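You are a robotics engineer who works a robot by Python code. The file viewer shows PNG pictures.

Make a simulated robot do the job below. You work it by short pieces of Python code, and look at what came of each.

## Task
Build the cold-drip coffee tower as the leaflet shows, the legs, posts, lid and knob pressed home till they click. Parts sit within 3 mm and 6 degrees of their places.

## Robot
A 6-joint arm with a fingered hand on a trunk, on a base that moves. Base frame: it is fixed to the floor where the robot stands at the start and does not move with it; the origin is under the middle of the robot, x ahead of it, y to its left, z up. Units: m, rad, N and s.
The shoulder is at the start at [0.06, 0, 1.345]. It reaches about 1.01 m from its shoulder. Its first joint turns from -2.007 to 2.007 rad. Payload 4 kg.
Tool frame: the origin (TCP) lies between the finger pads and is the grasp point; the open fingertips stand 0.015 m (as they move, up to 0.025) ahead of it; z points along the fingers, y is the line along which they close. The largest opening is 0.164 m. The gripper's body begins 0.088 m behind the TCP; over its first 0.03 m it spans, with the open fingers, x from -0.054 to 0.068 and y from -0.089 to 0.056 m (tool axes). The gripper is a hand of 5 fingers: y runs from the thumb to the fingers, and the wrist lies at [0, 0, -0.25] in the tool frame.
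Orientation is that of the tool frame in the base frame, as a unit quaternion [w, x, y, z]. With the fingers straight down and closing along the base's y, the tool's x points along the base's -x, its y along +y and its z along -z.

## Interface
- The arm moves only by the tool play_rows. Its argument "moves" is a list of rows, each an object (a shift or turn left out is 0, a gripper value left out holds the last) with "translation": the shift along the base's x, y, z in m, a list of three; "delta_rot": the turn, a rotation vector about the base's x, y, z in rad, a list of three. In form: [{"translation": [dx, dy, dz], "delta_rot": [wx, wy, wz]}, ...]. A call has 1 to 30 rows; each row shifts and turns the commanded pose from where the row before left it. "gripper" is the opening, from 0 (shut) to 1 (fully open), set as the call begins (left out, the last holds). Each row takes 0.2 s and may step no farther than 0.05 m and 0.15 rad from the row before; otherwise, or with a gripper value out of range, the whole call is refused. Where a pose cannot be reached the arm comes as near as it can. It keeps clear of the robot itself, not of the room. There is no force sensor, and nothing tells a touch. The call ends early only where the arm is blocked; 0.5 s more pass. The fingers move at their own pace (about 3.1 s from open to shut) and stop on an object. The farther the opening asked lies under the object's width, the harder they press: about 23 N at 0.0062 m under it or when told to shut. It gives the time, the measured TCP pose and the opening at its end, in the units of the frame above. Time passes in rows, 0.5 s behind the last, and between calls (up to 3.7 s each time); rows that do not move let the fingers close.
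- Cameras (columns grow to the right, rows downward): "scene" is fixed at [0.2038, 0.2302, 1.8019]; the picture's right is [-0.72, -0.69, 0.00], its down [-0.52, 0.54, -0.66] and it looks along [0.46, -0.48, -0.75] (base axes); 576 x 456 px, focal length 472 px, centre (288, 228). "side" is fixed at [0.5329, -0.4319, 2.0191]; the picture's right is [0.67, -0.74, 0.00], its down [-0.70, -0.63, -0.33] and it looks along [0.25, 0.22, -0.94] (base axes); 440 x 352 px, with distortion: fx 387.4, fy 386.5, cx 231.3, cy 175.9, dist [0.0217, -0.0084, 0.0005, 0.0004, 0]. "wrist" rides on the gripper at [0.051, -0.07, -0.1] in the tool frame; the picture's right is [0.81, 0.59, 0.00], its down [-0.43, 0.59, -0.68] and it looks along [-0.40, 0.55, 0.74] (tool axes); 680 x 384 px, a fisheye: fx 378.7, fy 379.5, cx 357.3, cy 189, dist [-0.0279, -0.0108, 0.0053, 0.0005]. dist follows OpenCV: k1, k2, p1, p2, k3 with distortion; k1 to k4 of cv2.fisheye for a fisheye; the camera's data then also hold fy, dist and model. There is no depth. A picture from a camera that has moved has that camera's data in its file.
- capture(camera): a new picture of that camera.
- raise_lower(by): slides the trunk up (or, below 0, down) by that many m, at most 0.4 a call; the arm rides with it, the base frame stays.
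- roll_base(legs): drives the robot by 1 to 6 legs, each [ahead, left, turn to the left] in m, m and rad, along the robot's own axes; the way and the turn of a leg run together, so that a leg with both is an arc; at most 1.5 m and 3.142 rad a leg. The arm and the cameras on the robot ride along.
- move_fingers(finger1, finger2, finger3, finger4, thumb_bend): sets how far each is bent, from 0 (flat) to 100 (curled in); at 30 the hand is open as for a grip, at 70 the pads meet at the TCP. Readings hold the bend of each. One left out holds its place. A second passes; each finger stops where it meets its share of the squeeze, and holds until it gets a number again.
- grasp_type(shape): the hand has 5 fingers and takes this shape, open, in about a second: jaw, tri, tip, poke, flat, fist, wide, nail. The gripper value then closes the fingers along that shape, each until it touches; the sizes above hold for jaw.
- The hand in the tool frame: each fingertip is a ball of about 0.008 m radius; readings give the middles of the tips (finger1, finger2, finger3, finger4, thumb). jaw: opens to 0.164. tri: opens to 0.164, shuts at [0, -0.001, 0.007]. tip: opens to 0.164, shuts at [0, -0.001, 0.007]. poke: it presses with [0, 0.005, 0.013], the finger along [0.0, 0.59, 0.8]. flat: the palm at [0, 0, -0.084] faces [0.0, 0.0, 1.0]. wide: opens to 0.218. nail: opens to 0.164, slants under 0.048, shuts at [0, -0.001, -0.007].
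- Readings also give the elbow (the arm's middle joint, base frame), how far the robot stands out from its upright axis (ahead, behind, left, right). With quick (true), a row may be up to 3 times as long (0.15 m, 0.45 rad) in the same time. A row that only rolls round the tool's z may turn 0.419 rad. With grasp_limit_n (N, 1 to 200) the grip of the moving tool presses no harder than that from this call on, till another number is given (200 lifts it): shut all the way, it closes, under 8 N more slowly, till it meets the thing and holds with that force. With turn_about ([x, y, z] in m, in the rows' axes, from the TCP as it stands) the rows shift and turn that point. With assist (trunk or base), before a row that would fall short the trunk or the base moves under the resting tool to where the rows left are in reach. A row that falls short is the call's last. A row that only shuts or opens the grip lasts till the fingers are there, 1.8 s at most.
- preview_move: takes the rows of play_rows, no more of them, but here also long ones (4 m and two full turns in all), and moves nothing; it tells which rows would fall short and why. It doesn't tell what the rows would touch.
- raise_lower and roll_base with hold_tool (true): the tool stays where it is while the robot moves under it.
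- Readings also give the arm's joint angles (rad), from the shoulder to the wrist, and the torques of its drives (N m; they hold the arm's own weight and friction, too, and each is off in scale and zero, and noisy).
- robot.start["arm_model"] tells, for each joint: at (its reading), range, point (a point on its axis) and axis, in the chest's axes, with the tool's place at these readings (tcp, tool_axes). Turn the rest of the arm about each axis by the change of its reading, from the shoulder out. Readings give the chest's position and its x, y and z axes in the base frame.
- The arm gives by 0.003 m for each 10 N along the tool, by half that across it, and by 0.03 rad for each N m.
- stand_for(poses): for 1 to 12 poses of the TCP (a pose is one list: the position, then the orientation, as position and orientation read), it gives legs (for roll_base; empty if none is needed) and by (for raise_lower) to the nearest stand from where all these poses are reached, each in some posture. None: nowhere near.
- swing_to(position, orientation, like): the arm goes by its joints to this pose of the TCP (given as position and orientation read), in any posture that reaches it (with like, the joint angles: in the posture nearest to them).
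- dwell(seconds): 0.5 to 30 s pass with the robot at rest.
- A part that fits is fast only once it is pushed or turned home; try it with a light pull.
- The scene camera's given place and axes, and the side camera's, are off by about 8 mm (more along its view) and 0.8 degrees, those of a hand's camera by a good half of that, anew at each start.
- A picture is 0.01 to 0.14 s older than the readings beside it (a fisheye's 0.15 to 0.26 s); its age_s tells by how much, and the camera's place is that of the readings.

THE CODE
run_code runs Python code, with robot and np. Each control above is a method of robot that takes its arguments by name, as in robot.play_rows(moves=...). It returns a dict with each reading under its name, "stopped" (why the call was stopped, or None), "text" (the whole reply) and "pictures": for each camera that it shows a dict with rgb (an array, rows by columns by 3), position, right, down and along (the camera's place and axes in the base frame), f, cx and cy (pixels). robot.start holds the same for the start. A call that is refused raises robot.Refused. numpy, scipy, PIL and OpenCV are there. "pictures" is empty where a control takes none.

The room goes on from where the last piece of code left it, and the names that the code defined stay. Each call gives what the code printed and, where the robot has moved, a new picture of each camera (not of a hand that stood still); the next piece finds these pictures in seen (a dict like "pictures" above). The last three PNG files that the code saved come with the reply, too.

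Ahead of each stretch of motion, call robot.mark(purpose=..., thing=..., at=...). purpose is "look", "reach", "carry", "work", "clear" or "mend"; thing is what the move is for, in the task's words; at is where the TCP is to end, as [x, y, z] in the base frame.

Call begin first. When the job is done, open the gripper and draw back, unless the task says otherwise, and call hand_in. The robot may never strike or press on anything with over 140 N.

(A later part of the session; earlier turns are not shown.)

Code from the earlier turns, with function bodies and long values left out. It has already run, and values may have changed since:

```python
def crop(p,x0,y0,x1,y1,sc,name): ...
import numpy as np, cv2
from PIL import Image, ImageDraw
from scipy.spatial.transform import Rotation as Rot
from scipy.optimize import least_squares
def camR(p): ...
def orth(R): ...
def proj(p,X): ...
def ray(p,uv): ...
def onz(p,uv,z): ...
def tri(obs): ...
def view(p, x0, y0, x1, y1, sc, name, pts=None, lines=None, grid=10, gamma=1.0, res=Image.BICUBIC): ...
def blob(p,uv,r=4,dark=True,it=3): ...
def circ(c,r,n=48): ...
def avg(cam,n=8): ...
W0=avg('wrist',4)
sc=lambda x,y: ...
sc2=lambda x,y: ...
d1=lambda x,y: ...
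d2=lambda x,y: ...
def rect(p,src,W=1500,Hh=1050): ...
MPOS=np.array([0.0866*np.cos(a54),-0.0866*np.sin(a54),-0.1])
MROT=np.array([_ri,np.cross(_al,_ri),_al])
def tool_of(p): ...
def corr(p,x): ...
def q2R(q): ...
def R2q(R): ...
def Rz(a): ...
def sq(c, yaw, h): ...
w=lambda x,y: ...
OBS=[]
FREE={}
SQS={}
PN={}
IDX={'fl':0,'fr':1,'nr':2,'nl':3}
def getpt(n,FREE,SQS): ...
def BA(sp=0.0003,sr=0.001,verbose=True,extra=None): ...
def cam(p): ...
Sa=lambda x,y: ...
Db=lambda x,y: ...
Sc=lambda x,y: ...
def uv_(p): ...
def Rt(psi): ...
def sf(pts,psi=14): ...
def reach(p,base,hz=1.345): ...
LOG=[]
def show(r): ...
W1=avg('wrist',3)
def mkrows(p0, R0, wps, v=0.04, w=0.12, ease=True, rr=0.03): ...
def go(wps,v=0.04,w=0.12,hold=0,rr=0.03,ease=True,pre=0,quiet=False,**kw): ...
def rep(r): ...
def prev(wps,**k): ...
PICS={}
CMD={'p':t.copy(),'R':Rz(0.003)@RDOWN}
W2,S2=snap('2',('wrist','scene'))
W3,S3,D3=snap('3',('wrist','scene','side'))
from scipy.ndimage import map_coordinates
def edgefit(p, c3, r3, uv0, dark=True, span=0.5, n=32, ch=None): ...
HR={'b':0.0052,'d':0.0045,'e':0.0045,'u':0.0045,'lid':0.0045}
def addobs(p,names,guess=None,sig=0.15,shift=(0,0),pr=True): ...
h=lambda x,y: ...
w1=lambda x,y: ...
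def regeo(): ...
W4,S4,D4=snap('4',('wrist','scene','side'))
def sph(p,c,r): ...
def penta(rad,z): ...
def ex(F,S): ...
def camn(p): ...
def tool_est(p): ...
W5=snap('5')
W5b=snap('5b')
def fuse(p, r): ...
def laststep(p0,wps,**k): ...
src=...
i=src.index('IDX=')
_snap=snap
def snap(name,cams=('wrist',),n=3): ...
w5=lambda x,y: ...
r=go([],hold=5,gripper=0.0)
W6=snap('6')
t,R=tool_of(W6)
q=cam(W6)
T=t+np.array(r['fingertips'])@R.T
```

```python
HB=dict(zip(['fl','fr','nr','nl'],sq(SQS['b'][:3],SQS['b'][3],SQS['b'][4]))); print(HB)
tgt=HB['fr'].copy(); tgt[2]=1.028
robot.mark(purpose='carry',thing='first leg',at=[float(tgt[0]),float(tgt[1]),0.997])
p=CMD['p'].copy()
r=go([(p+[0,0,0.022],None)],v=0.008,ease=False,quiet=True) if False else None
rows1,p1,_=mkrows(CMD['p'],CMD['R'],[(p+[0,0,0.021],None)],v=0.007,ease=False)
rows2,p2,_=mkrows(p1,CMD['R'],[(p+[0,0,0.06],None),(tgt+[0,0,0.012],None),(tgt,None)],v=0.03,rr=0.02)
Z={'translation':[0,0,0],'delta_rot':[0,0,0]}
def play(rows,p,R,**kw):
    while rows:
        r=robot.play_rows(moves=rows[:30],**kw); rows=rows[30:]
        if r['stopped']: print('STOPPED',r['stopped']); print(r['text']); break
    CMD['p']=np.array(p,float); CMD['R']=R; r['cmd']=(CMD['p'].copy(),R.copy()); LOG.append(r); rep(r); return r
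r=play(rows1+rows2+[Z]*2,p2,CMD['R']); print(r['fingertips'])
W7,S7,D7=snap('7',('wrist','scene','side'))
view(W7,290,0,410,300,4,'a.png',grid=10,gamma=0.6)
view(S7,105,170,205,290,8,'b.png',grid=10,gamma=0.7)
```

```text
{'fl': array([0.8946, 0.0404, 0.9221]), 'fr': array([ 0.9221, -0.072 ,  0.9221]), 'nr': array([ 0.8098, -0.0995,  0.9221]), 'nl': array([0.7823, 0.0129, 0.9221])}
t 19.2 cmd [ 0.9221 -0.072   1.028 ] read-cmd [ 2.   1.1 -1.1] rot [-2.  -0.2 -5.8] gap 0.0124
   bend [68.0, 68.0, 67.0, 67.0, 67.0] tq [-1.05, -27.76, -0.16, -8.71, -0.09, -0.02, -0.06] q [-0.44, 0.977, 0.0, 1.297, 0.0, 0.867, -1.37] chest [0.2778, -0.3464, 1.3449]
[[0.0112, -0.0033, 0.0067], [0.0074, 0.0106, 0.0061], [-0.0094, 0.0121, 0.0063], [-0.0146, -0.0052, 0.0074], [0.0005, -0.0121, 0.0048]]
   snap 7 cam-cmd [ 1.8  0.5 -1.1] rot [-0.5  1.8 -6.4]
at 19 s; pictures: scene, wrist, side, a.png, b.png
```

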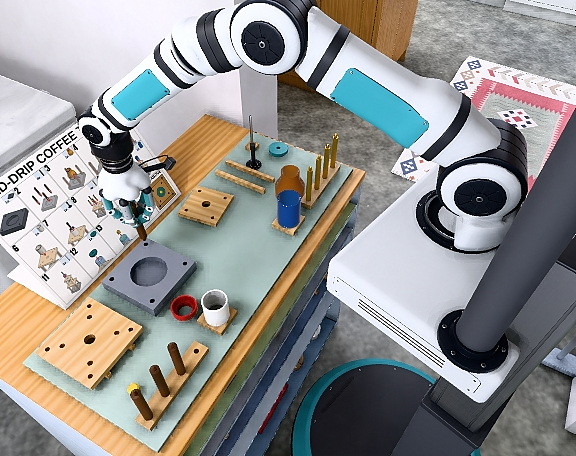

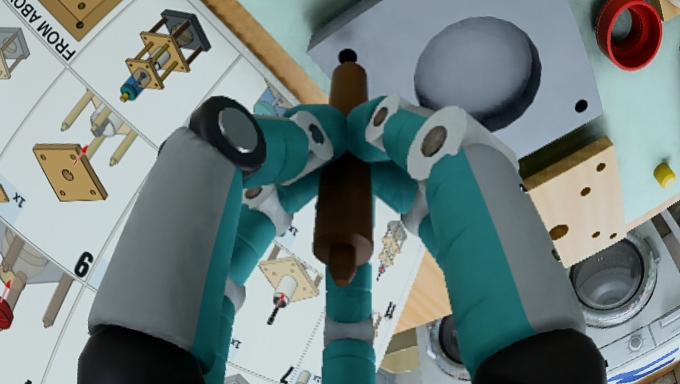

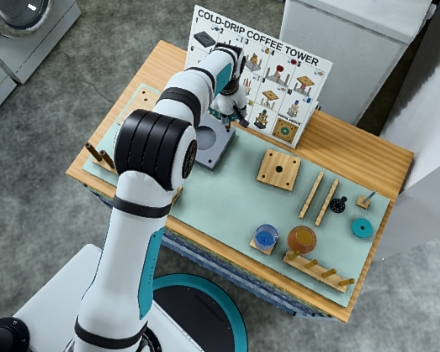

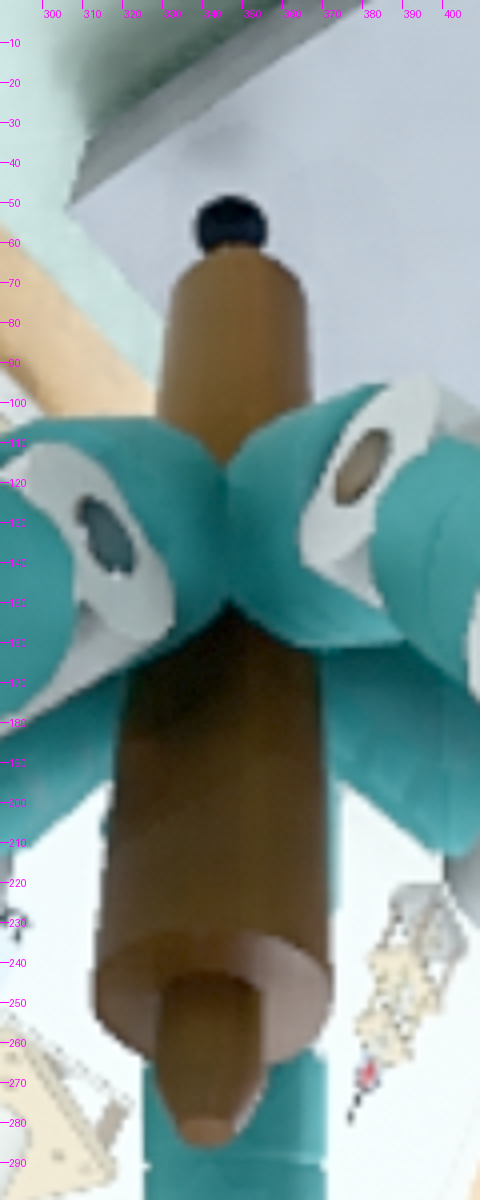

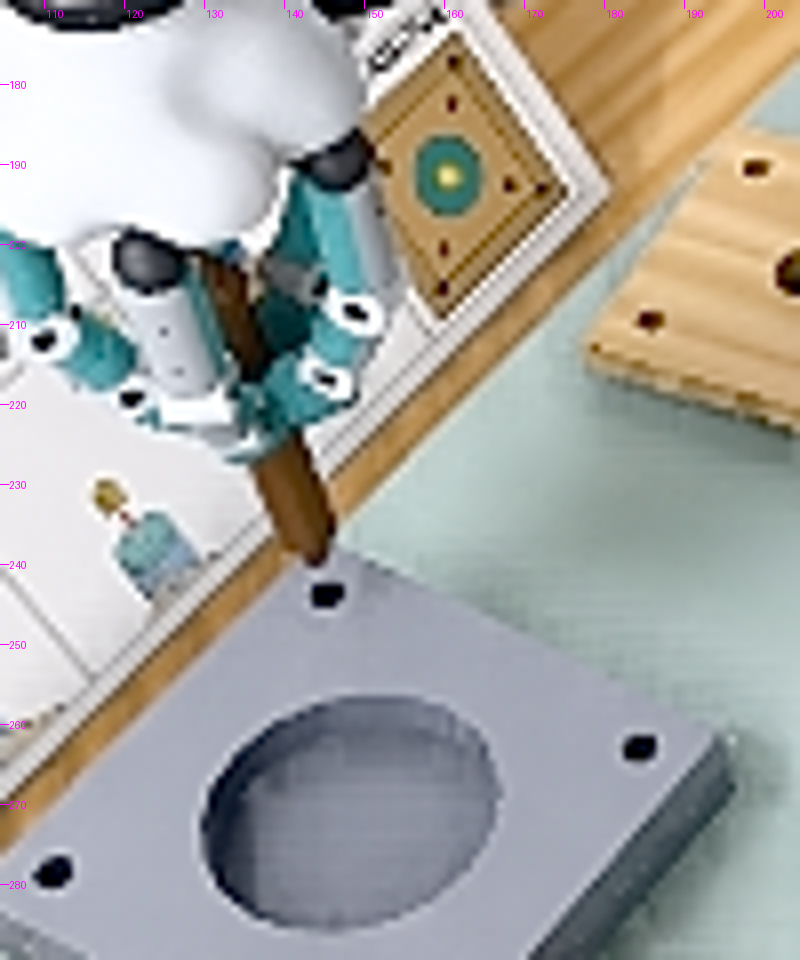

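```python
lib5=r'''
def frame(tilt):  # rotation that tilts z by (tx,ty)
    return Rot.from_rotvec([-tilt[1],tilt[0],0]).as_matrix()
def f_arc(q,o,Rm,z,r,a0,a1,n=16):
    # angles in degrees from the direction toward the camera
    c=Rm.T@(np.array(q['position'])-o); b=np.arctan2(c[1],c[0]); t=b+np.radians(np.linspace(a0,a1,n))
    return o+np.stack([r*np.cos(t),r*np.sin(t),z+0*t],1)@Rm.T
def f_sil(q,o,Rm,z0,z1,r,side,n=12):
    c=Rm.T@(np.array(q['position'])-o); b=np.arctan2(c[1],c[0])+side*np.arccos(min(1,r/np.hypot(c[0],c[1])))
    z=np.linspace(z0,z1,n); return o+np.stack([r*np.cos(b)+0*z,r*np.sin(b)+0*z,z],1)@Rm.T
def f_line(a,b,n=12): return np.array(a)+np.outer(np.linspace(0,1,n),np.array(b)-np.array(a))
def findedges(rgb,U,N,w,thr=6):
    ts=np.arange(-w-1.5,w+1.51,0.25); T=np.stack([-N[:,1],N[:,0]],1); V=0
    for s in (-0.7,0,0.7):
        X=U[:,None,:]+N[:,None,:]*ts[None,:,None]+s*T[:,None,:]
        V=V+np.stack([map_coordinates(rgb[:,:,c],[X[...,1],X[...,0]],order=1,mode='nearest') for c in range(3)],2)/3
    Gd=np.linalg.norm(V[:,4:]-V[:,:-4],axis=2); tc=ts[2:-2]; off=np.zeros(len(U)); ok=np.zeros(len(U),bool)
    for i in range(len(U)):
        g=Gd[i]; sc=g*np.exp(-0.5*(tc/(w*0.9))**2)*(np.abs(tc)<=w); j=np.argmax(sc)
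        while 0<j<len(g)-1 and max(g[j-1],g[j+1])>g[j]: j=j-1 if g[j-1]>g[j+1] else j+1
        if g[j]<thr or j<2 or j>len(g)-3: continue
        a=j;b=j
        while a>0 and g[a-1]>0.5*g[j] and g[a-1]<=g[a]*1.02: a-=1
        while b<len(g)-1 and g[b+1]>0.5*g[j] and g[b+1]<=g[b]*1.02: b+=1
        ww=g[a:b+1]-0.5*g[j]; off[i]=(ww*tc[a:b+1]).sum()/ww.sum(); ok[i]=True
    ok&=(U[:,0]>2)&(U[:,1]>2)&(U[:,0]<rgb.shape[1]-3)&(U[:,1]<rgb.shape[0]-3)
    return U+N*off[:,None],ok
def efit(model,x0,sig,ws=(5,3,2,1.5),mask=None,extra=None,spx=0.3):
    # model(x) -> list of (picture, camera, 3D polyline[, weight]); sig: prior sigmas about x0
    x0=np.array(x0,float); sig=np.array(sig,float); x=x0.copy()
    for w in ws:
        Dt=[]
        for f in model(x):
            p,q,X=f[:3]; U=proj(q,X); T=np.gradient(U,axis=0); T/=np.linalg.norm(T,axis=1)[:,None]+1e-12; N=np.stack([T[:,1],-T[:,0]],1)
            E,ok=findedges(p['rgb'].astype(float),U,N,w if p.get('model')=='fisheye' else min(w,2.0))
            if mask: ok&=mask(p,U)
            Dt.append((p,E,N,ok,f[3] if len(f)>3 else 1.0))
        def res(x,raw=False):
            r=[(((proj(f[1],f[2])-d[1])*d[2]).sum(1)*(1 if raw else d[4]))[d[3]] for f,d in zip(model(x),Dt)]
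            if raw: return r
            return np.concatenate([np.concatenate(r)/spx,(x-x0)/sig]+([np.array(extra(x))] if extra else []))
        sol=least_squares(res,x,x_scale=np.minimum(sig,0.01),loss='cauchy',f_scale=1.5); x=sol.x
    sd=np.sqrt(np.diag(np.linalg.pinv(sol.jac.T@sol.jac))); rr=res(x,True)
    return dict(x=x,sd=sd,D=Dt,F=model(x),mean=[round(float(np.median(a)),2) if len(a) else None for a in rr],rms=float(np.sqrt(np.median(np.concatenate(rr)**2))))
def showfit(fit,p,name,sc=None,pad=15,gamma=0.65,box=None,lines=(),pts=()):
    L=[proj(f[1],f[2]) for f in fit['F'] if f[0] is p]; E=np.concatenate([d[1][d[3]] for d in fit['D'] if d[0] is p]); A=np.concatenate(L)
    x0,y0=A.min(0)-pad; x1,y1=A.max(0)+pad
    if box: x0,y0,x1,y1=box
    x0=int(max(0,x0)); y0=int(max(0,y0))
    if sc is None: sc=min(1100/(x1-x0),1000/(y1-y0),10)
    im=view(p,x0,y0,x1,y1,sc,None,lines=L+list(lines),gamma=gamma,grid=20 if sc<5 else 10,pts=list(pts)); d=ImageDraw.Draw(im)
    for e in E:
        X,Y=(e[0]-x0+.5)*sc,(e[1]-y0+.5)*sc; d.ellipse([X-1,Y-1,X+1,Y+1],fill=(255,0,0))
    if name: im.save(name)
    return im
def montage(ims,name):
    W=sum(i.width for i in ims)+6*len(ims); Hh=max(i.height for i in ims); m=Image.new('RGB',(W,Hh),(255,255,255)); x=0
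    for i in ims: m.paste(i,(x,0)); x+=i.width+6
    m.save(name)
'''
open('lib5.py','w').write(lib5); exec(lib5)
a=addobs(W6,['b_nl','b_fl','e_nl','e_fl','d_fl'],{'b_nl':(127,181),'b_fl':(77,242),'e_nl':(290,305),'e_fl':(236,324),'d_fl':(239,336)})
a=addobs(W7,['b_nl','d_nr','e_nr','e_nl','d_nl'],{'b_nl':(581,106),'d_nr':(600,167),'e_nr':(586,191),'e_nl':(596,235),'d_nl':(613,236)})
a=addobs(S7,['b_fr','b_nr','b_fl','b_nl'],pr=True)
# partly hidden hole: fit its free arc
q7=cam(W7)
fh=efit(lambda x:[(W7,q7,f_arc(q7,np.array([x[0],x[1],HB['fr'][2]]),np.eye(3),0,x[2],-115,115,24))],list(onz(q7,(347.2,56.5),HB['fr'][2])[0][:2])+[0.0052],[.005,.005,.0005],ws=(2,1.5,1.5))
print(fh['x'],fh['rms']); uvh=proj(q7,[fh['x'][0],fh['x'][1],HB['fr'][2]])[0]; print(uvh)
OBS.append((W7,'wrist','b_fr',uvh,0.2))
BA(sp=0.0006,sr=0.0012,verbose=1,extra=ex)
# leg 1 standing in the rack, in two pictures
qa,qb=camn(W4),camn(W5b)
def mod(x):
    o=x[:3]; Rm=frame(x[5:7]); L,r=x[3],x[4]; F=[]
    for p,q in ((W4,qa),(W5b,qb)):
        F+=[(p,q,f_sil(q,o,Rm,0.005,L-0.003,r,s,30)) for s in (1,-1)]+[(p,q,f_arc(q,o,Rm,0,r,-75,75))]
        F+=[(p,q,f_arc(q,o,Rm,L,r,85,135,8)),(p,q,f_arc(q,o,Rm,L,r,-135,-85,8)),(p,q,f_arc(q,o,Rm,L,r,-70,70),0.5)]
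    return F
f=efit(mod,list(FREE['leg1bot'])+[0.1036,0.0085,0,0],[.003,.003,.003,.003,.001,.005,.005]); print(f['x'],f['sd'],f['mean'],f['rms'])
montage([showfit(f,W4,None,sc=7),showfit(f,W5b,None,sc=4)],'a.png')
```

```text
b_nl [126.47 180.3 ] blob [ 0.17 -0.05] pred [-0.3 -0.1] (np.float64(10.48), np.float64(0.16))
   b_fl [ 76.62 241.76] blob [0.11 0.01] pred [-0.  0.] (np.float64(10.18), np.float64(0.09))
   e_nl [289.68 304.86] blob [ 0.02 -0.06] pred [0.1 0.2] (np.float64(9.76), np.float64(0.17))
   e_fl [228.49 323.8 ] blob [0. 0.] pred [7.5 0.7] None
   d_fl [239.19 335.88] blob [ 0.02 -0.01] pred [0.  0.2] (np.float64(7.8), np.float64(0.12))
   b_nl [580.86 105.7 ] blob [-0.07 -0.08] pred [ 2.2 -1.1] (np.float64(10.68), np.float64(0.12))
   d_nr [600.44 166.74] blob [-0.02 -0.09] pred [ 2.2 -1. ] (np.float64(9.29), np.float64(0.15))
   e_nr [585.12 191.14] blob [-0.03 -0.09] pred [ 2.4 -1. ] (np.float64(10.3), np.float64(0.15))
   e_nl [595.69 234.18] blob [-0.01 -0.02] pred [ 2.  -0.7] (np.float64(9.55), np.float64(0.09))
   d_nl [612.8  235.39] blob [-0.02 -0.03] pred [ 1.9 -0.9] (np.float64(8.8), np.float64(0.13))
   b_fr [145.38 243.9 ] blob [0. 0.] pred [-0.   0.1] (np.float64(9.78), np.float64(0.11))
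   b_nr [184.52 263.05] blob [0. 0.] pred [-0.1  0.1] (np.float64(9.61), np.float64(0.09))
   b_fl [111.29 278.6 ] blob [0. 0.] pred [-0.   0.1] (np.float64(10.39), np.float64(0.12))
   b_nl [151.74 300.47] blob [0. 0.] pred [-0.1 -0. ] (np.float64(10.29), np.float64(0.1))
[ 0.9244 -0.0718  0.0053] 0.09296426035535171
[347.266   56.8429]
cost 112.45407984346417
scene [ 0.0089  0.0021 -0.001   0.0076 -0.0193 -0.005 ] [0.0023 0.0016 0.0018 0.0017 0.002  0.0014]
side [ 0.0012  0.0063  0.0034 -0.0002 -0.0018 -0.0019] [0.0035 0.0033 0.0018 0.0028 0.0029 0.0014]
wrist [ 0.0031 -0.0004  0.0027  0.0055 -0.006  -0.0077] [0.0007 0.0009 0.0015 0.0009 0.001  0.0012]
b [ 0.8534 -0.0287  0.9214  0.2402  0.058 ] [0.001  0.0014 0.0012 0.0014 0.0001]
d [0.8034 0.1558 0.9176 0.2442 0.058  0.0381] [0.001  0.0015 0.0012 0.0015 0.0001 0.0001]
u [ 0.9381 -0.2684  0.9016  0.3977  0.038 ] [0.0011 0.0013 0.0013 0.0023 0.0001]
scene S0 rms 0.39 [('world', [-1.53, -0.22]), ('world', [-0.39, -0.81]), ('world', [1.11, 0.24]), ('world', [1.59, 0.85])] 
side D0 rms 0.14 [] 
wrist W0 rms 0.18 [] [ 0.24  0.22 -0.08  0.87 -0.5   0.42]
wrist W1 rms 0.45 [('b_nr', [0.4, 0.73]), ('b_fr', [-0.75, -0.21])] [-1.04  0.15 -0.41  1.92  1.16 -2.23]
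wrist W2 rms 0.13 [] [ 0.33  0.34  1.07  0.04 -0.04  0.34]
wrist W3 rms 0.11 [] [-1.44 -0.77 -0.72 -1.57  1.42  0.51]
wrist W4 rms 0.12 [] [ 0.09  0.    0.22 -0.96 -0.03 -0.54]
wrist W5 rms 0.17 [] [-0.01  3.22 -4.15 -0.89 -0.32  0.2 ]
wrist W5b rms 0.11 [] [-0.17  0.01  0.29  0.69 -0.08  0.45]
wrist W6 rms 2.33 [('e_fl', [7.35, 0.42])] [-0.04  0.07 -0.14  0.3  -0.46  0.2 ]
wrist W7 rms 0.07 [] [ 0.96 -0.56 -0.1  -0.04 -1.03 -0.23]
scene S7 rms 0.07 [] 
[ 0.6307  0.0196  0.9044  0.1052  0.0088 -0.0014 -0.0019] [0.0001 0.0002 0.0006 0.0006 0.     0.001  0.002 ] [-0.0, 0.05, 0.12, 0.26, 0.03, 0.08, -0.03, 0.07, -0.08, 0.0, 0.11, 0.45] 0.1707355438135434
at 19 s; pictures: a.png
```

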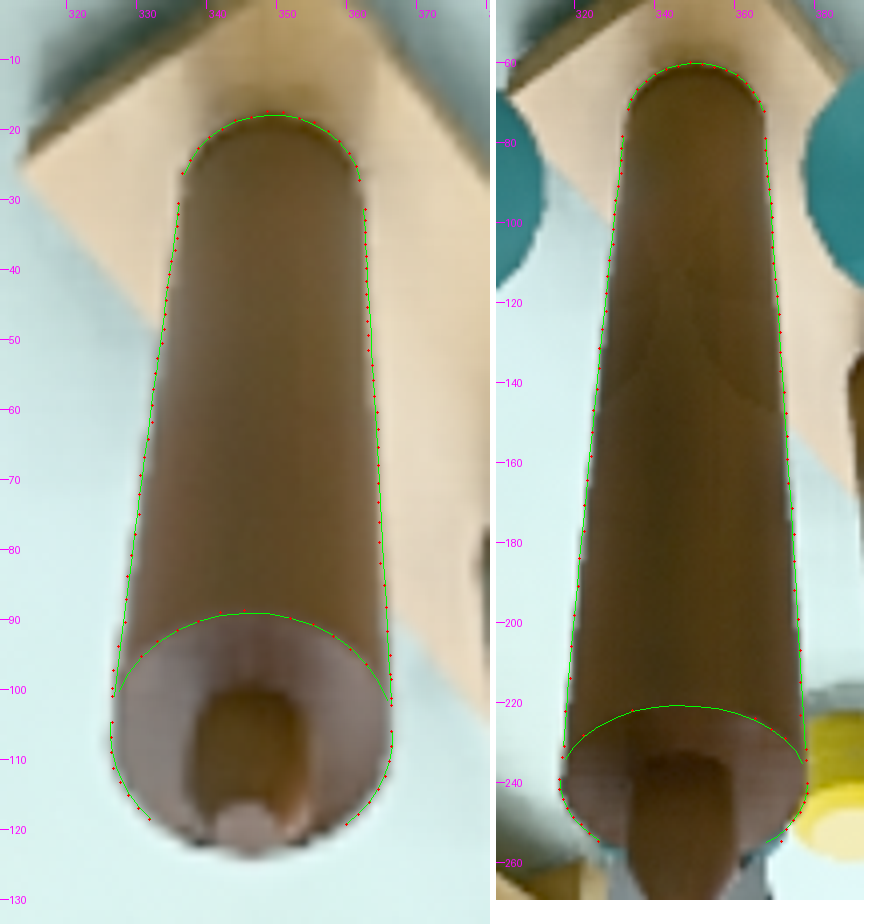

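```python
OBS[:]=[o for o in OBS if not(o[0] is W6 and o[2]=='e_fl')]
BA(sp=0.0006,sr=0.0012,verbose=0,extra=ex)
def fitheld(p,L,r,zb,ps=None,vm=(100,168),zv=0.024,pin=None):
    # rod held in the hand; zb: tool z of its bottom shoulder
    q=camn(p); t,R=tool_est(p); o0=t+R@np.array([0,0,zb])
    def mod(x):
        o=x[:3]; Rm=frame(x[3:5]); F=[]
        F+=[(p,q,f_sil(q,o,Rm,0.002,L-0.003,r,s,50)) for s in (1,-1)]+[(p,q,f_arc(q,o,Rm,0,r,35,80,8)),(p,q,f_arc(q,o,Rm,0,r,-80,-35,8))]
        F+=[(p,q,f_arc(q,o,Rm,L,r,85,130,8)),(p,q,f_arc(q,o,Rm,L,r,-130,-85,8)),(p,q,f_arc(q,o,Rm,L,r,-70,70),0.4)]
        if ps is not None:
            qs=cam(ps); F+=[(ps,qs,f_sil(qs,o,Rm,0.002,zv,r,s,8),0.7) for s in (1,-1)]
        return F
    mask=lambda pp,U:((U[:,1]<vm[0])|(U[:,1]>vm[1])) if pp is p else np.ones(len(U),bool)
    best=None
    for tl in ([0,0],[0.015,0.025],[-0.015,-0.025]):
        x0=list(o0-np.array([tl[0],tl[1],0])*zb*0.9)+tl
        f=efit(mod,x0,[.004,.004,.002,.05,.05],ws=(8,5,3,2,1.5),mask=mask)
        if best is None or f['rms']<best['rms']: best=f
    f=best; x=f['x']; f['o']=x[:3]; f['ax']=frame(x[3:5])[:,2]; f['t']=t; f['R']=R
    print('held: bottom',x[:3],'tilt deg',np.degrees(x[3:5]),'sd',f['sd']*1000,'rms %.2f'%f['rms'],f['mean'])
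    print('  in tool: bottom',R.T@(x[:3]-t)*1000,'at tips',R.T@(x[:3]+f['ax']*(zb-0.007)-t)*1000)
    return f
f6=fitheld(W6,0.1052,0.0088,0.075)
f=fitheld(W7,0.1052,0.0088,0.075,None)
f=fitheld(W7,0.1052,0.0088,0.075,S7)
HB=dict(zip(['fl','fr','nr','nl'],sq(SQS['b'][:3],SQS['b'][3],SQS['b'][4])))
tip=f['o']-f['ax']*0.013; print('peg tip - hole',(tip-HB['fr'])*1000,'tool-cmd',(f['t']-CMD['p'])*1000)
montage([showfit(f,W7,None,sc=4),showfit(f,S7,None,sc=14,lines=[proj(cam(S7),circ(f['o']-f['ax']*z,rr)) for z,rr in ((0,0.0088),(0.013,0.003))])],'a.png')
```

```text
held: bottom [0.6313 0.0194 0.9054] tilt deg [0.7491 0.8115] sd [0.0545 0.091  0.1409 0.8721 1.6449] rms 0.17 [-0.04, 0.16, -0.12, 0.14, 0.02, 0.09, 0.06]
  in tool: bottom [ 0.9317 -0.7264 74.6823] at tips [-0.2941 -0.144   6.6959]
held: bottom [ 0.9218 -0.072   0.952 ] tilt deg [1.158  0.9318] sd [0.0518 0.0877 0.1598 0.9248 1.6792] rms 0.20 [-0.04, -0.06, 0.01, -0.03, -0.06, -0.16, -0.22]
  in tool: bottom [ 0.9765 -0.4682 74.6287] at tips [-0.4841  0.2644  6.6483]
held: bottom [ 0.9219 -0.0719  0.9519] tilt deg [1.1758 0.9652] sd [0.0506 0.0834 0.151  0.902  1.6443] rms 0.22 [-0.02, -0.08, 0.06, 0.01, -0.04, -0.12, -0.14, -0.31, -0.16]
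  in tool: bottom [ 0.9301 -0.4098 74.7315] at tips [-0.5603  0.3562  6.7522]
peg tip - hole [-1.8788 -0.8727 17.5012] tool-cmd [ 0.6605  0.7295 -1.413 ]
at 19 s; pictures: a.png
```

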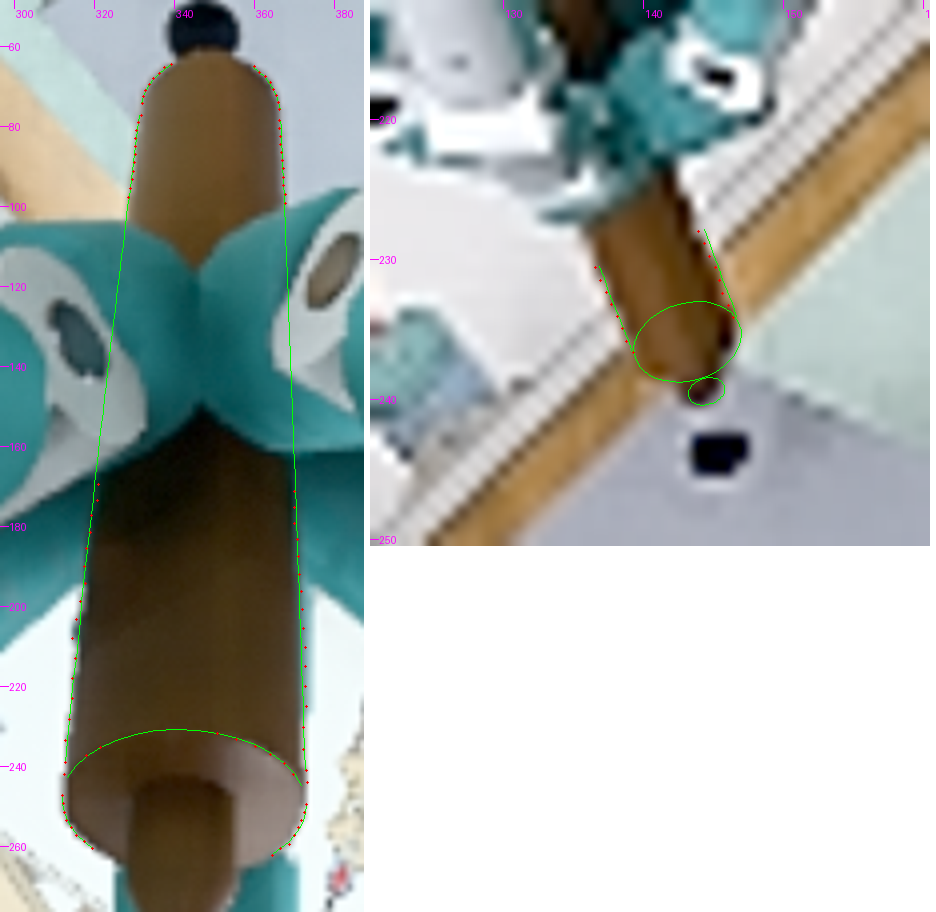

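```python
def align(f,target,gain=1.0,dyaw=0.0):
    a=f['ax']; v=np.cross(a,[0,0,1.]); Rc=Rz(dyaw)@Rot.from_rotvec(v*gain).as_matrix()
    t=f['t']; pn=np.array(target)+Rc@(t-f['o'])-(t-CMD['p']); return pn,Rc@CMD['R']
pn,Rn=align(f,HB['fr']+[0,0,0.016]); print(pn-CMD['p'])
r=go([(pn,Rn)],v=0.008,hold=2)
W8,S8=snap('8',('wrist','scene'))
view(W8,0,0,680,384,2,'a.png',grid=50)
```

```text
[ 0.0001 -0.0006 -0.0145]
t 20.7 cmd [ 0.9222 -0.0726  1.0135] read-cmd [ 1.5  1.9 -0.5] rot [-0.5  2.4 -3.8] gap 0.0124
   bend [68.0, 68.0, 67.0, 67.0, 67.0] tq [-0.6, -27.4, -0.45, -8.47, 0.01, -0.04, -0.1] q [-0.436, 0.988, 0.0, 1.318, 0.012, 0.812, -1.381] chest [0.2779, -0.3464, 1.3448]
   snap 8 cam-cmd [0.5 1.3 0.5] rot [ 0.5  4.3 -4.6]
at 21 s; pictures: scene, wrist, side, a.png
```

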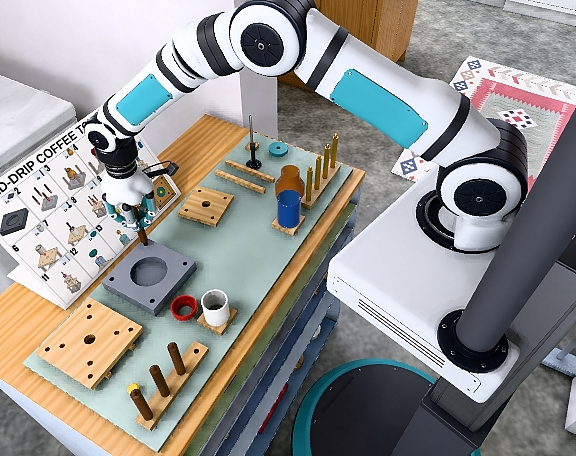

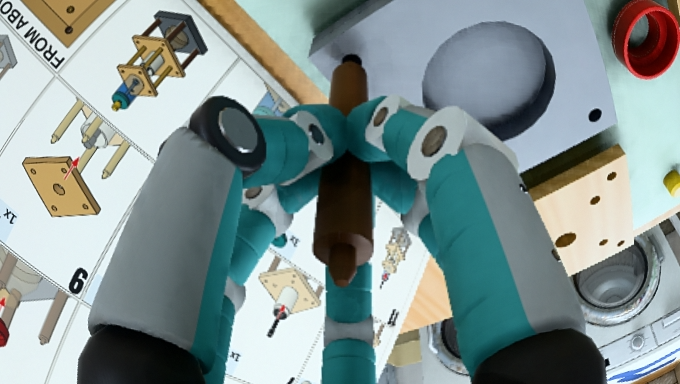

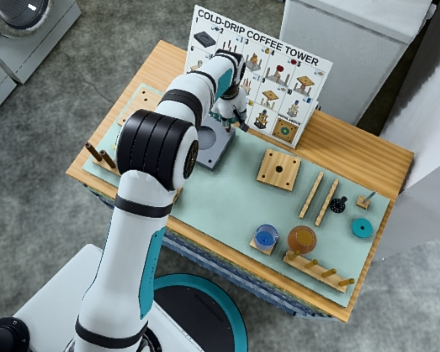

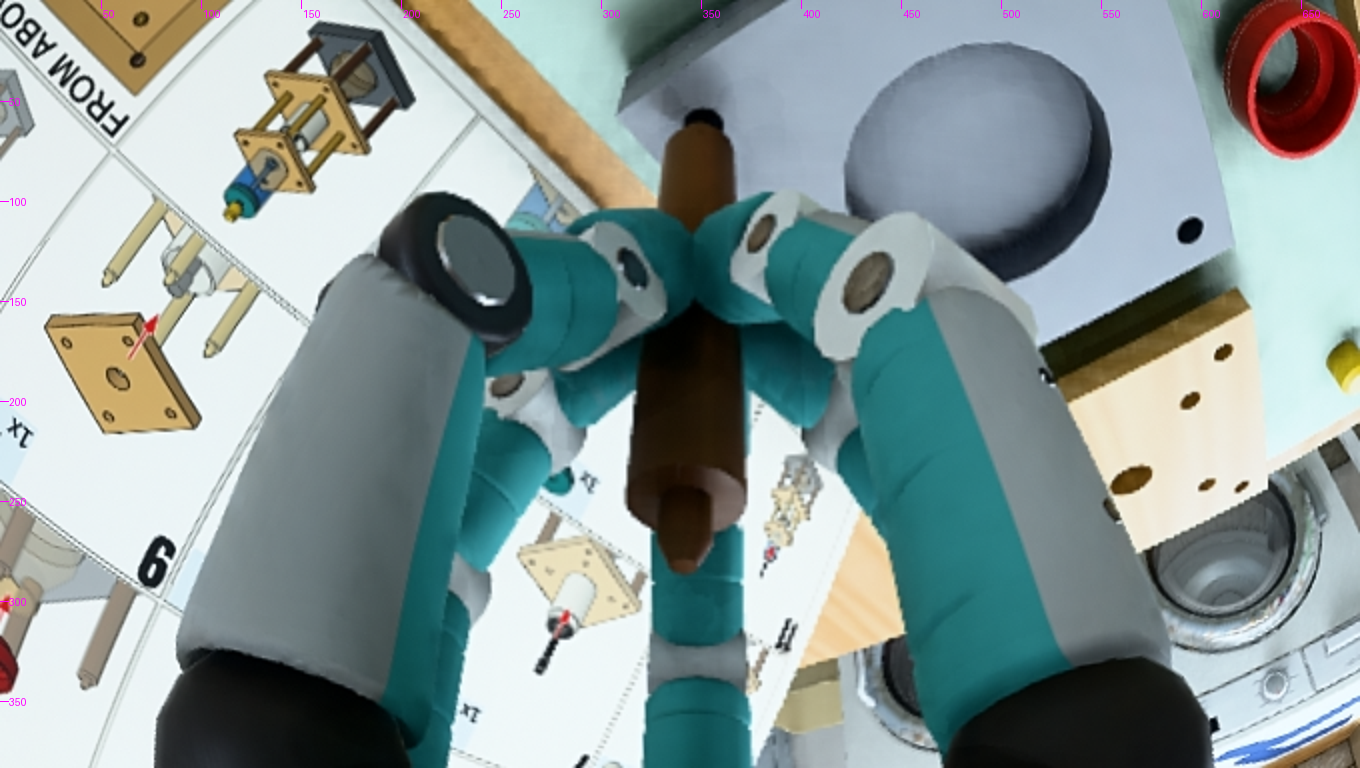

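```python
import time
def autoobs(p,names,tol=7,pr=False):
    q=cam(p); out={}; cand={}
    for n in names:
        X=getpt(n,FREE,SQS); d=X-q['position']
        if d@q['along']<0.02: continue
        u0=proj(q,X)[0]; r3=HR[n[0] if n!='lid' else n]; C=proj(q,circ(X,r3,16)); rp=np.linalg.norm(C-u0,axis=1).max()
        Hh,Ww=p['rgb'].shape[:2]
        if not(rp+3<u0[0]<Ww-rp-3 and rp+3<u0[1]<Hh-rp-3): continue
        try:
            with np.errstate(all='ignore'):
                u=blob(p,u0,rp+2.5,it=4); u=blob(p,u,rp+1.2); e=edgefit(p,X,r3,u)
        except Exception as E: continue
        if e is None: continue
        if np.linalg.norm(e[0]-u0)>tol or e[2]>0.3 or np.linalg.norm(e[0]-u)>0.9 or not 0.8<e[1]/r3<1.22: continue
        cand[n]=(e[0],0.15+0.3*e[2],e[0]-u0)
    c='wrist' if p.get('model')=='fisheye' else ('side' if p.get('model')=='radial' else 'scene')
    for n,(uv,sg,dd) in cand.items():
        OBS[:]=[o for o in OBS if not(o[0] is p and isinstance(o[2],str) and o[2]==n)]; OBS.append((p,c,n,uv,sg))
    print('  obs',p['name'],{n:np.round(v[2],1).tolist() for n,v in cand.items()})
    return cand
def arcobs(p,n,a0=-100,a1=100,ws=(4,2,1.5),r3=None):
    q=camn(p); X=getpt(n,FREE,SQS); r3=r3 or HR[n[0]]
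    fh=efit(lambda x:[(p,q,f_arc(q,np.array([x[0],x[1],X[2]]),np.eye(3),0,x[2],a0,a1,24))],[X[0],X[1],r3],[.005,.005,.0001],ws=ws)
    uv=proj(q,[fh['x'][0],fh['x'][1],X[2]])[0]; print('  arc',n,uv,'off mm',(fh['x'][:2]-X[:2])*1000,'rms %.2f'%fh['rms'])
    OBS[:]=[o for o in OBS if not(o[0] is p and isinstance(o[2],str) and o[2]==n)]; OBS.append((p,'wrist',n,uv,0.2)); return fh
def locate(p,sp=0.0006,sr=0.0012):
    # pose of one wrist picture against the fixed map
    L=[o for o in OBS if o[0] is p and isinstance(o[2],str)]; q=cam(p)
    if not L: PN[id(p)]=np.zeros(6); return
    X=np.array([getpt(o[2],FREE,SQS) for o in L]); U=np.array([o[3] for o in L]); S=np.array([o[4] for o in L])[:,None]
    f=lambda x:np.concatenate([((proj(corr(q,x),X)-U)/S).ravel(),x/np.array([sp]*3+[sr]*3)])
    sol=least_squares(f,np.zeros(6),x_scale=0.001,loss='soft_l1',f_scale=2); PN[id(p)]=sol.x
    E=proj(corr(q,sol.x),X)-U; print('  locate',p['name'],np.round(sol.x*1000,2),'rms %.2f'%np.sqrt((E**2).mean()),[(o[2],np.round(e,1).tolist()) for o,e in zip(L,E) if np.hypot(*e)>0.6])
ALLH=[a+'_'+b for a in 'bdeu' for b in IDX]
HR['b']=0.0053; HR['e']=0.005
autoobs(W8,ALLH); locate(W8); fh=arcobs(W8,'b_fr',-80,80); locate(W8)
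f=fitheld(W8,0.1052,0.0088,0.075,S8)
tip=f['o']-f['ax']*0.013; print('peg tip - hole',(tip-HB['fr'])*1000,'tool-cmd',(f['t']-CMD['p'])*1000)
q=camn(W8)
montage([showfit(f,W8,None,sc=10,box=(320,40,380,110),lines=[proj(q,circ(HB['fr'],0.0053)),proj(q,circ(tip,0.003))]),showfit(f,S8,None,sc=14,lines=[proj(cam(S8),circ(f['o']-f['ax']*z,rr)) for z,rr in ((0,0.0088),(0.013,0.003))])],'a.png')
```

```text
obs W8 {'b_nl': [2.3, 0.9], 'd_nr': [1.9, 0.7], 'd_nl': [1.6, 0.5], 'e_nr': [1.7, 0.7], 'e_nl': [1.4, 0.5]}
  locate W8 [-1.25 -0.49  0.48 -0.04  1.14  0.3 ] rms 0.08 []
  arc b_fr [351.2164  62.5477] off mm [ 0.513 -0.025] rms 0.12
  locate W8 [-0.83 -0.83  0.85  0.35  1.38 -0.67] rms 0.09 []
held: bottom [ 0.9246 -0.0708  0.9376] tilt deg [0.0782 0.0215] sd [0.0547 0.0861 0.1438 0.9307 1.6894] rms 0.18 [-0.06, -0.05, -0.02, -0.04, -0.04, 0.03, -0.2, -0.02, 0.19]
  in tool: bottom [ 0.9968 -0.4771 74.7144] at tips [-0.5391  0.3616  6.7369]
peg tip - hole [1.1265 0.4686 3.2853] tool-cmd [ 1.926   1.2228 -1.1426]
at 21 s; pictures: a.png
```

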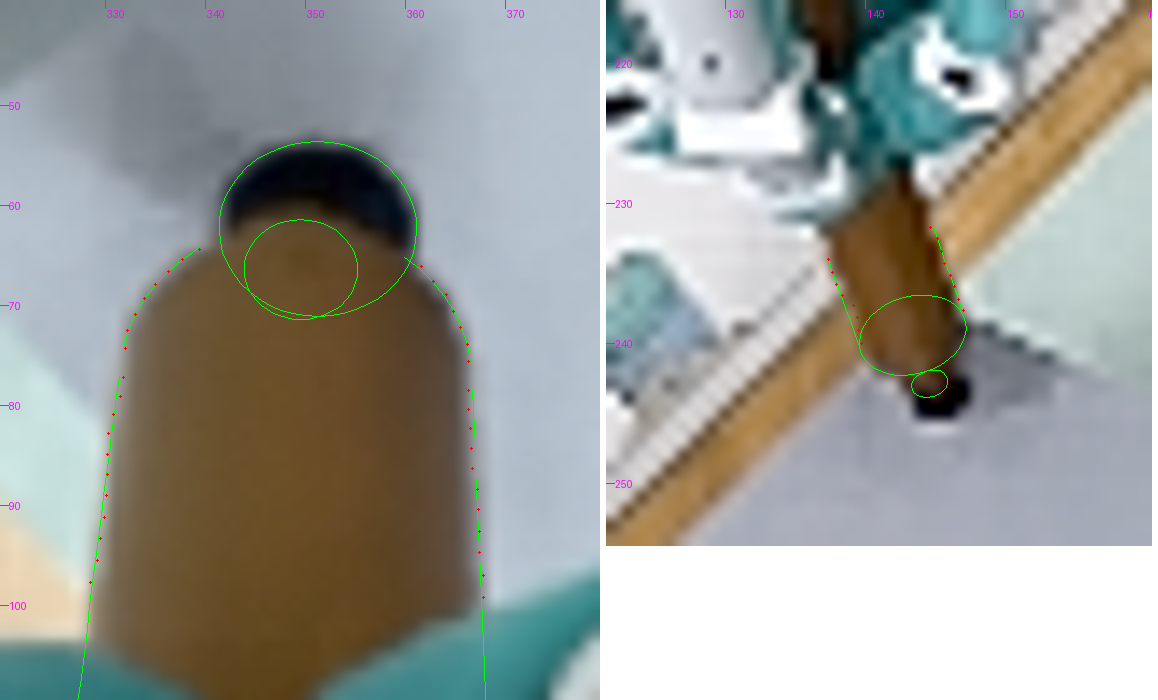

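```python
robot.mark(purpose='work',thing='first leg',at=[0.9234,-0.0716,0.995])
p=CMD['p']+[-0.001,-0.0005,-0.002]
rows,p1,_=mkrows(CMD['p'],CMD['R'],[(p,None)],v=0.004,ease=False)
rows2,p2,_=mkrows(p1,CMD['R'],[(p+[0,0,-0.0142-0.004],None)],v=0.003,ease=False)
r=play(rows+rows2+[Z]*2,p2,CMD['R']); print(r['fingertips'])
W9,S9=snap('9',('wrist','scene'))
autoobs(W9,ALLH); locate(W9)
f=fitheld(W9,0.1052,0.0088,0.075,S9)
print('shoulder - hole',(f['o']-HB['fr'])*1000,'tool-cmd',(f['t']-CMD['p'])*1000)
montage([showfit(f,W9,None,sc=10,box=(320,40,380,110)),showfit(f,S9,None,sc=14,lines=[proj(cam(S9),circ(HB['fr'],0.0088))])],'a.png')
```

```text
t 22.8 cmd [ 0.9212 -0.0731  0.9933] read-cmd [0.9 1.  4.5] rot [ 3.7  0.9 -3.8] gap 0.0124
   bend [68.0, 68.0, 67.0, 67.0, 67.0] tq [-0.37, -21.53, -0.36, -6.66, -0.12, -0.08, -0.11] q [-0.436, 1.016, 0.0, 1.312, 0.014, 0.785, -1.384] chest [0.2765, -0.3479, 1.3454]
[[0.0112, -0.0033, 0.0067], [0.0074, 0.0106, 0.0061], [-0.0094, 0.0121, 0.0063], [-0.0146, -0.0052, 0.0074], [0.0005, -0.0121, 0.0048]]
   snap 9 cam-cmd [0.7 0.7 4.5] rot [ 2.9  0.2 -5.6]
  obs W9 {'b_nl': [2.2, 1.3], 'd_nr': [1.7, 1.2], 'd_nl': [1.5, 1.1], 'e_nr': [1.7, 1.2], 'e_nl': [1.5, 1.0]}
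  locate W9 [-0.85 -0.66  0.71 -0.68  1.53  0.48] rms 0.06 []
held: bottom [ 0.9236 -0.0722  0.9225] tilt deg [-0.1321 -0.1229] sd [0.0542 0.1021 0.1532 0.9139 1.8435] rms 0.24 [-0.05, -0.19, 0.28, -0.12, 0.15, -0.12, -0.01, -0.32, -0.04]
  in tool: bottom [ 1.1451 -0.7005 74.2695] at tips [-0.3725  0.0958  6.2911]
shoulder - hole [ 0.1153 -0.9785  1.1286] tool-cmd [1.7321 0.3931 3.4593]
at 23 s; pictures: scene, wrist, side, a.png
```

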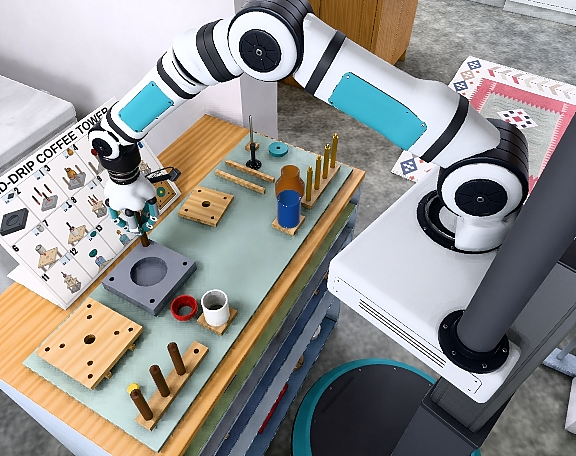

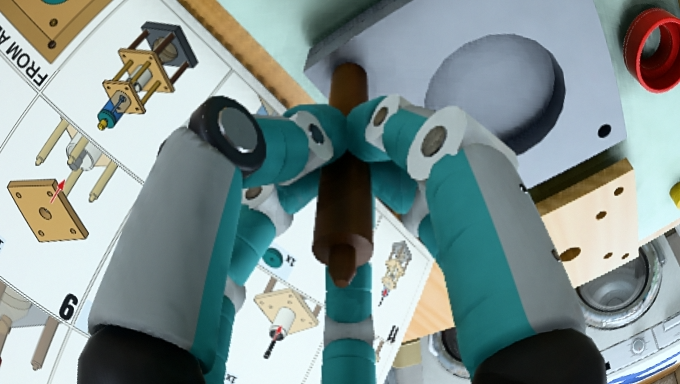

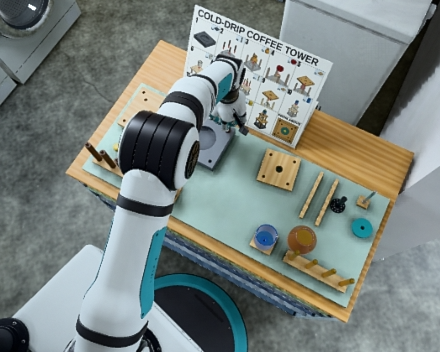

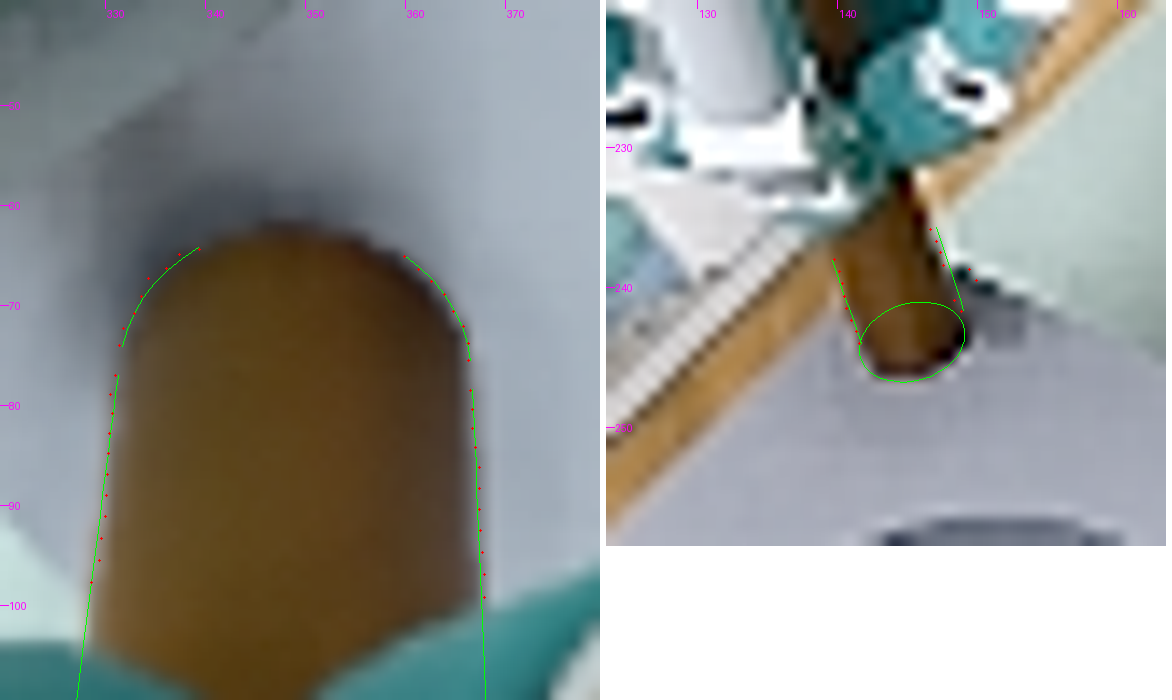

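```python
r=go([(CMD['p']+[0,0,-0.005],None)],v=0.0025,ease=False,hold=2); print(r['fingertips'])
W10,S10=snap('10',('wrist','scene'))
autoobs(W10,ALLH); locate(W10)
f=fitheld(W10,0.1052,0.0088,0.074,S10)
print('shoulder - hole',(f['o']-HB['fr'])*1000,'tool-cmd',(f['t']-CMD['p'])*1000)
montage([showfit(f,W10,None,sc=10,box=(320,40,380,110)),showfit(f,S10,None,sc=14,lines=[proj(cam(S10),circ(HB['fr'],0.0088))])],'a.png')
```

```text
t 23.7 cmd [ 0.9212 -0.0731  0.9883] read-cmd [1.  1.1 9.2] rot [ 3.7  0.9 -3.8] gap 0.0125
   bend [68.0, 68.0, 67.0, 67.0, 67.0] tq [-0.67, -17.37, -0.32, -4.66, -0.12, -0.75, -0.08] q [-0.436, 1.021, 0.0, 1.306, 0.014, 0.787, -1.382] chest [0.2766, -0.3465, 1.3458]
[[0.0112, -0.0033, 0.0067], [0.0074, 0.0106, 0.0061], [-0.0094, 0.0121, 0.0063], [-0.0146, -0.0052, 0.0074], [0.0005, -0.0121, 0.0048]]
   snap 10 cam-cmd [0.8 0.8 9.2] rot [ 3.7 -1.5 -5.8]
  obs W10 {'b_nl': [2.3, 1.2], 'd_nr': [1.9, 1.1], 'd_nl': [1.5, 1.0], 'e_nr': [1.8, 1.1], 'e_nl': [1.5, 0.9]}
  locate W10 [-1.01 -0.66  0.66 -0.46  1.39  0.46] rms 0.05 []
held: bottom [ 0.9236 -0.0721  0.9225] tilt deg [-0.0384 -0.1477] sd [0.0531 0.1025 0.1502 0.9336 1.7932] rms 0.23 [-0.06, -0.15, 0.42, -0.15, 0.0, -0.09, -0.23, -0.25, -0.01]
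  in tool: bottom [ 1.3549 -0.6066 74.0228] at tips [-0.3133  0.1555  7.0479]
shoulder - hole [ 0.1721 -0.8681  1.1466] tool-cmd [1.9495 0.4133 8.234 ]
at 24 s; pictures: scene, wrist, side, a.png
```

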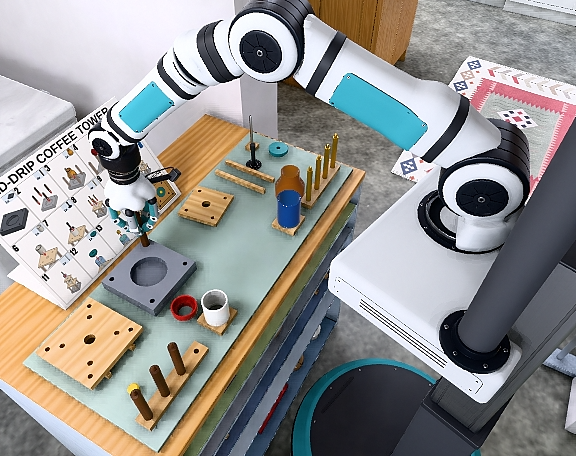

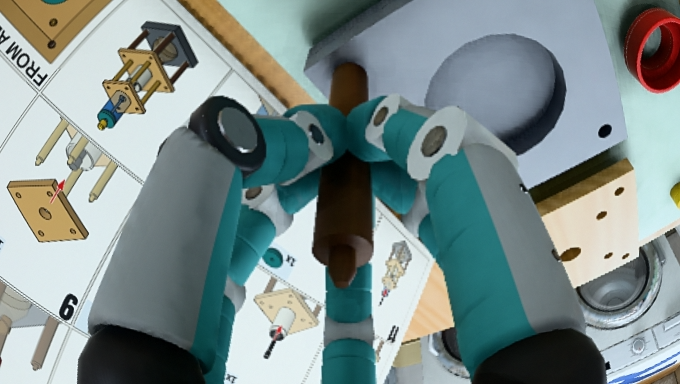

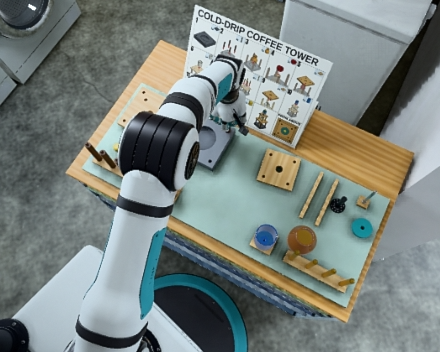

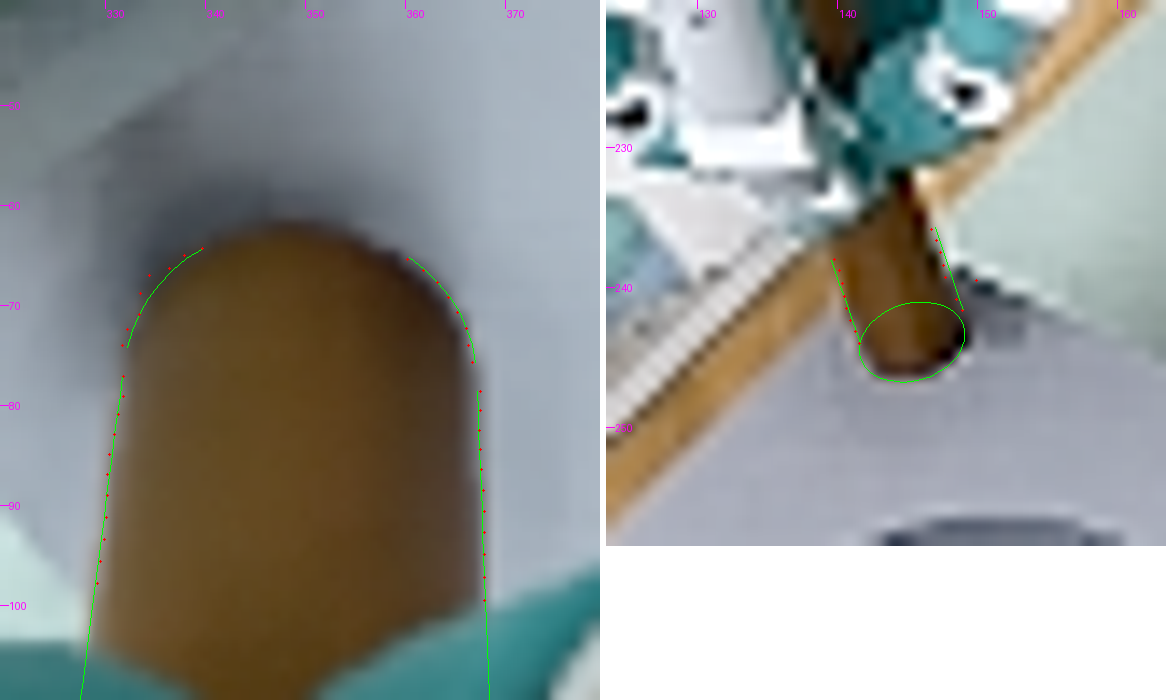

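```python
r=go([(CMD['p']+[0,0,0.0093+0.0027],None)],v=0.004,ease=False,hold=2); print(r['fingertips'])
W11,S11=snap('11',('wrist','scene'))
autoobs(W11,[k for k in ALLH if k[0]!='b']); locate(W11)
f=fitheld(W11,0.1052,0.0088,0.074,S11)
print('shoulder - hole',(f['o']-HB['fr'])*1000,'tool-cmd',(f['t']-CMD['p'])*1000)
for p in (W9,W10,W11): print(p['name'],blob(p,(604,131),9),blob(p,(618,191),7),blob(p,(602,215),7))
for p in (S7,S9,S10,S11): print(p['name'],blob(p,(184.5,263),4),blob(p,(111.3,278.6),4),blob(p,(151.7,300.5),4))
def diffim(a,b,box,sc,name=None,g=3):
    return view(128+g*(a['rgb']-b['rgb']*a['rgb'].mean()/b['rgb'].mean()),*box,sc,name,grid=20)
diffim(W11,W10,(260,0,680,260),3,'a.png',2)
```

```text
t 25.2 cmd [ 0.9212 -0.0731  1.0003] read-cmd [ 0.7  0.8 -2. ] rot [ 1.3  4.7 -5.8] gap 0.0122
   bend [68.0, 67.0, 67.0, 67.0, 67.0] tq [0.17, -30.12, -0.45, -9.09, -0.37, 0.4, -0.04] q [-0.435, 1.011, 0.0, 1.319, 0.012, 0.785, -1.384] chest [0.2781, -0.3464, 1.3457]
[[0.0112, -0.0033, 0.0067], [0.0074, 0.0106, 0.0061], [-0.0094, 0.0121, 0.0063], [-0.0146, -0.0052, 0.0074], [0.0005, -0.0121, 0.0048]]
   snap 11 cam-cmd [ 1.1  0.  -2.3] rot [ 0.4  4.  -6.6]
  obs W11 {'d_nr': [1.5, 1.0], 'd_nl': [1.1, 0.9], 'e_nr': [1.4, 1.0], 'e_nl': [0.9, 1.0]}
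  locate W11 [-0.59 -0.52  0.75 -0.62  0.91  0.68] rms 0.08 []
held: bottom [ 0.9235 -0.0723  0.9225] tilt deg [-0.1494 -0.0637] sd [0.0498 0.0958 0.1465 0.865  1.6855] rms 0.20 [-0.04, -0.05, 0.17, -0.02, 0.05, -0.15, 0.08, -0.23, -0.09]
  in tool: bottom [ 0.7385 -0.4749 74.7368] at tips [-0.4513  0.295   7.7518]
shoulder - hole [ 0.0019 -1.0245  1.123 ] tool-cmd [ 1.5713  0.1972 -3.0874]
W9 [603.9259 130.5132] [618.1808 190.8042] [600.7247 214.7649]
W10 [604.432  130.6212] [618.7599 190.8638] [601.1592 214.8039]
W11 [603.0443 130.2718] [617.5947 190.387 ] [600.1863 214.4869]
S7 [184.5189 263.0449] [111.293  278.6042] [151.7363 300.4748]
S9 [184.5228 263.0442] [111.2875 278.6064] [151.7269 300.4776]
S10 [184.5215 263.0452] [111.2875 278.6051] [151.7258 300.4767]
S11 [184.4884 263.0377] [111.2765 278.6151] [151.7156 300.4818]
at 25 s; pictures: scene, wrist, side, a.png
```

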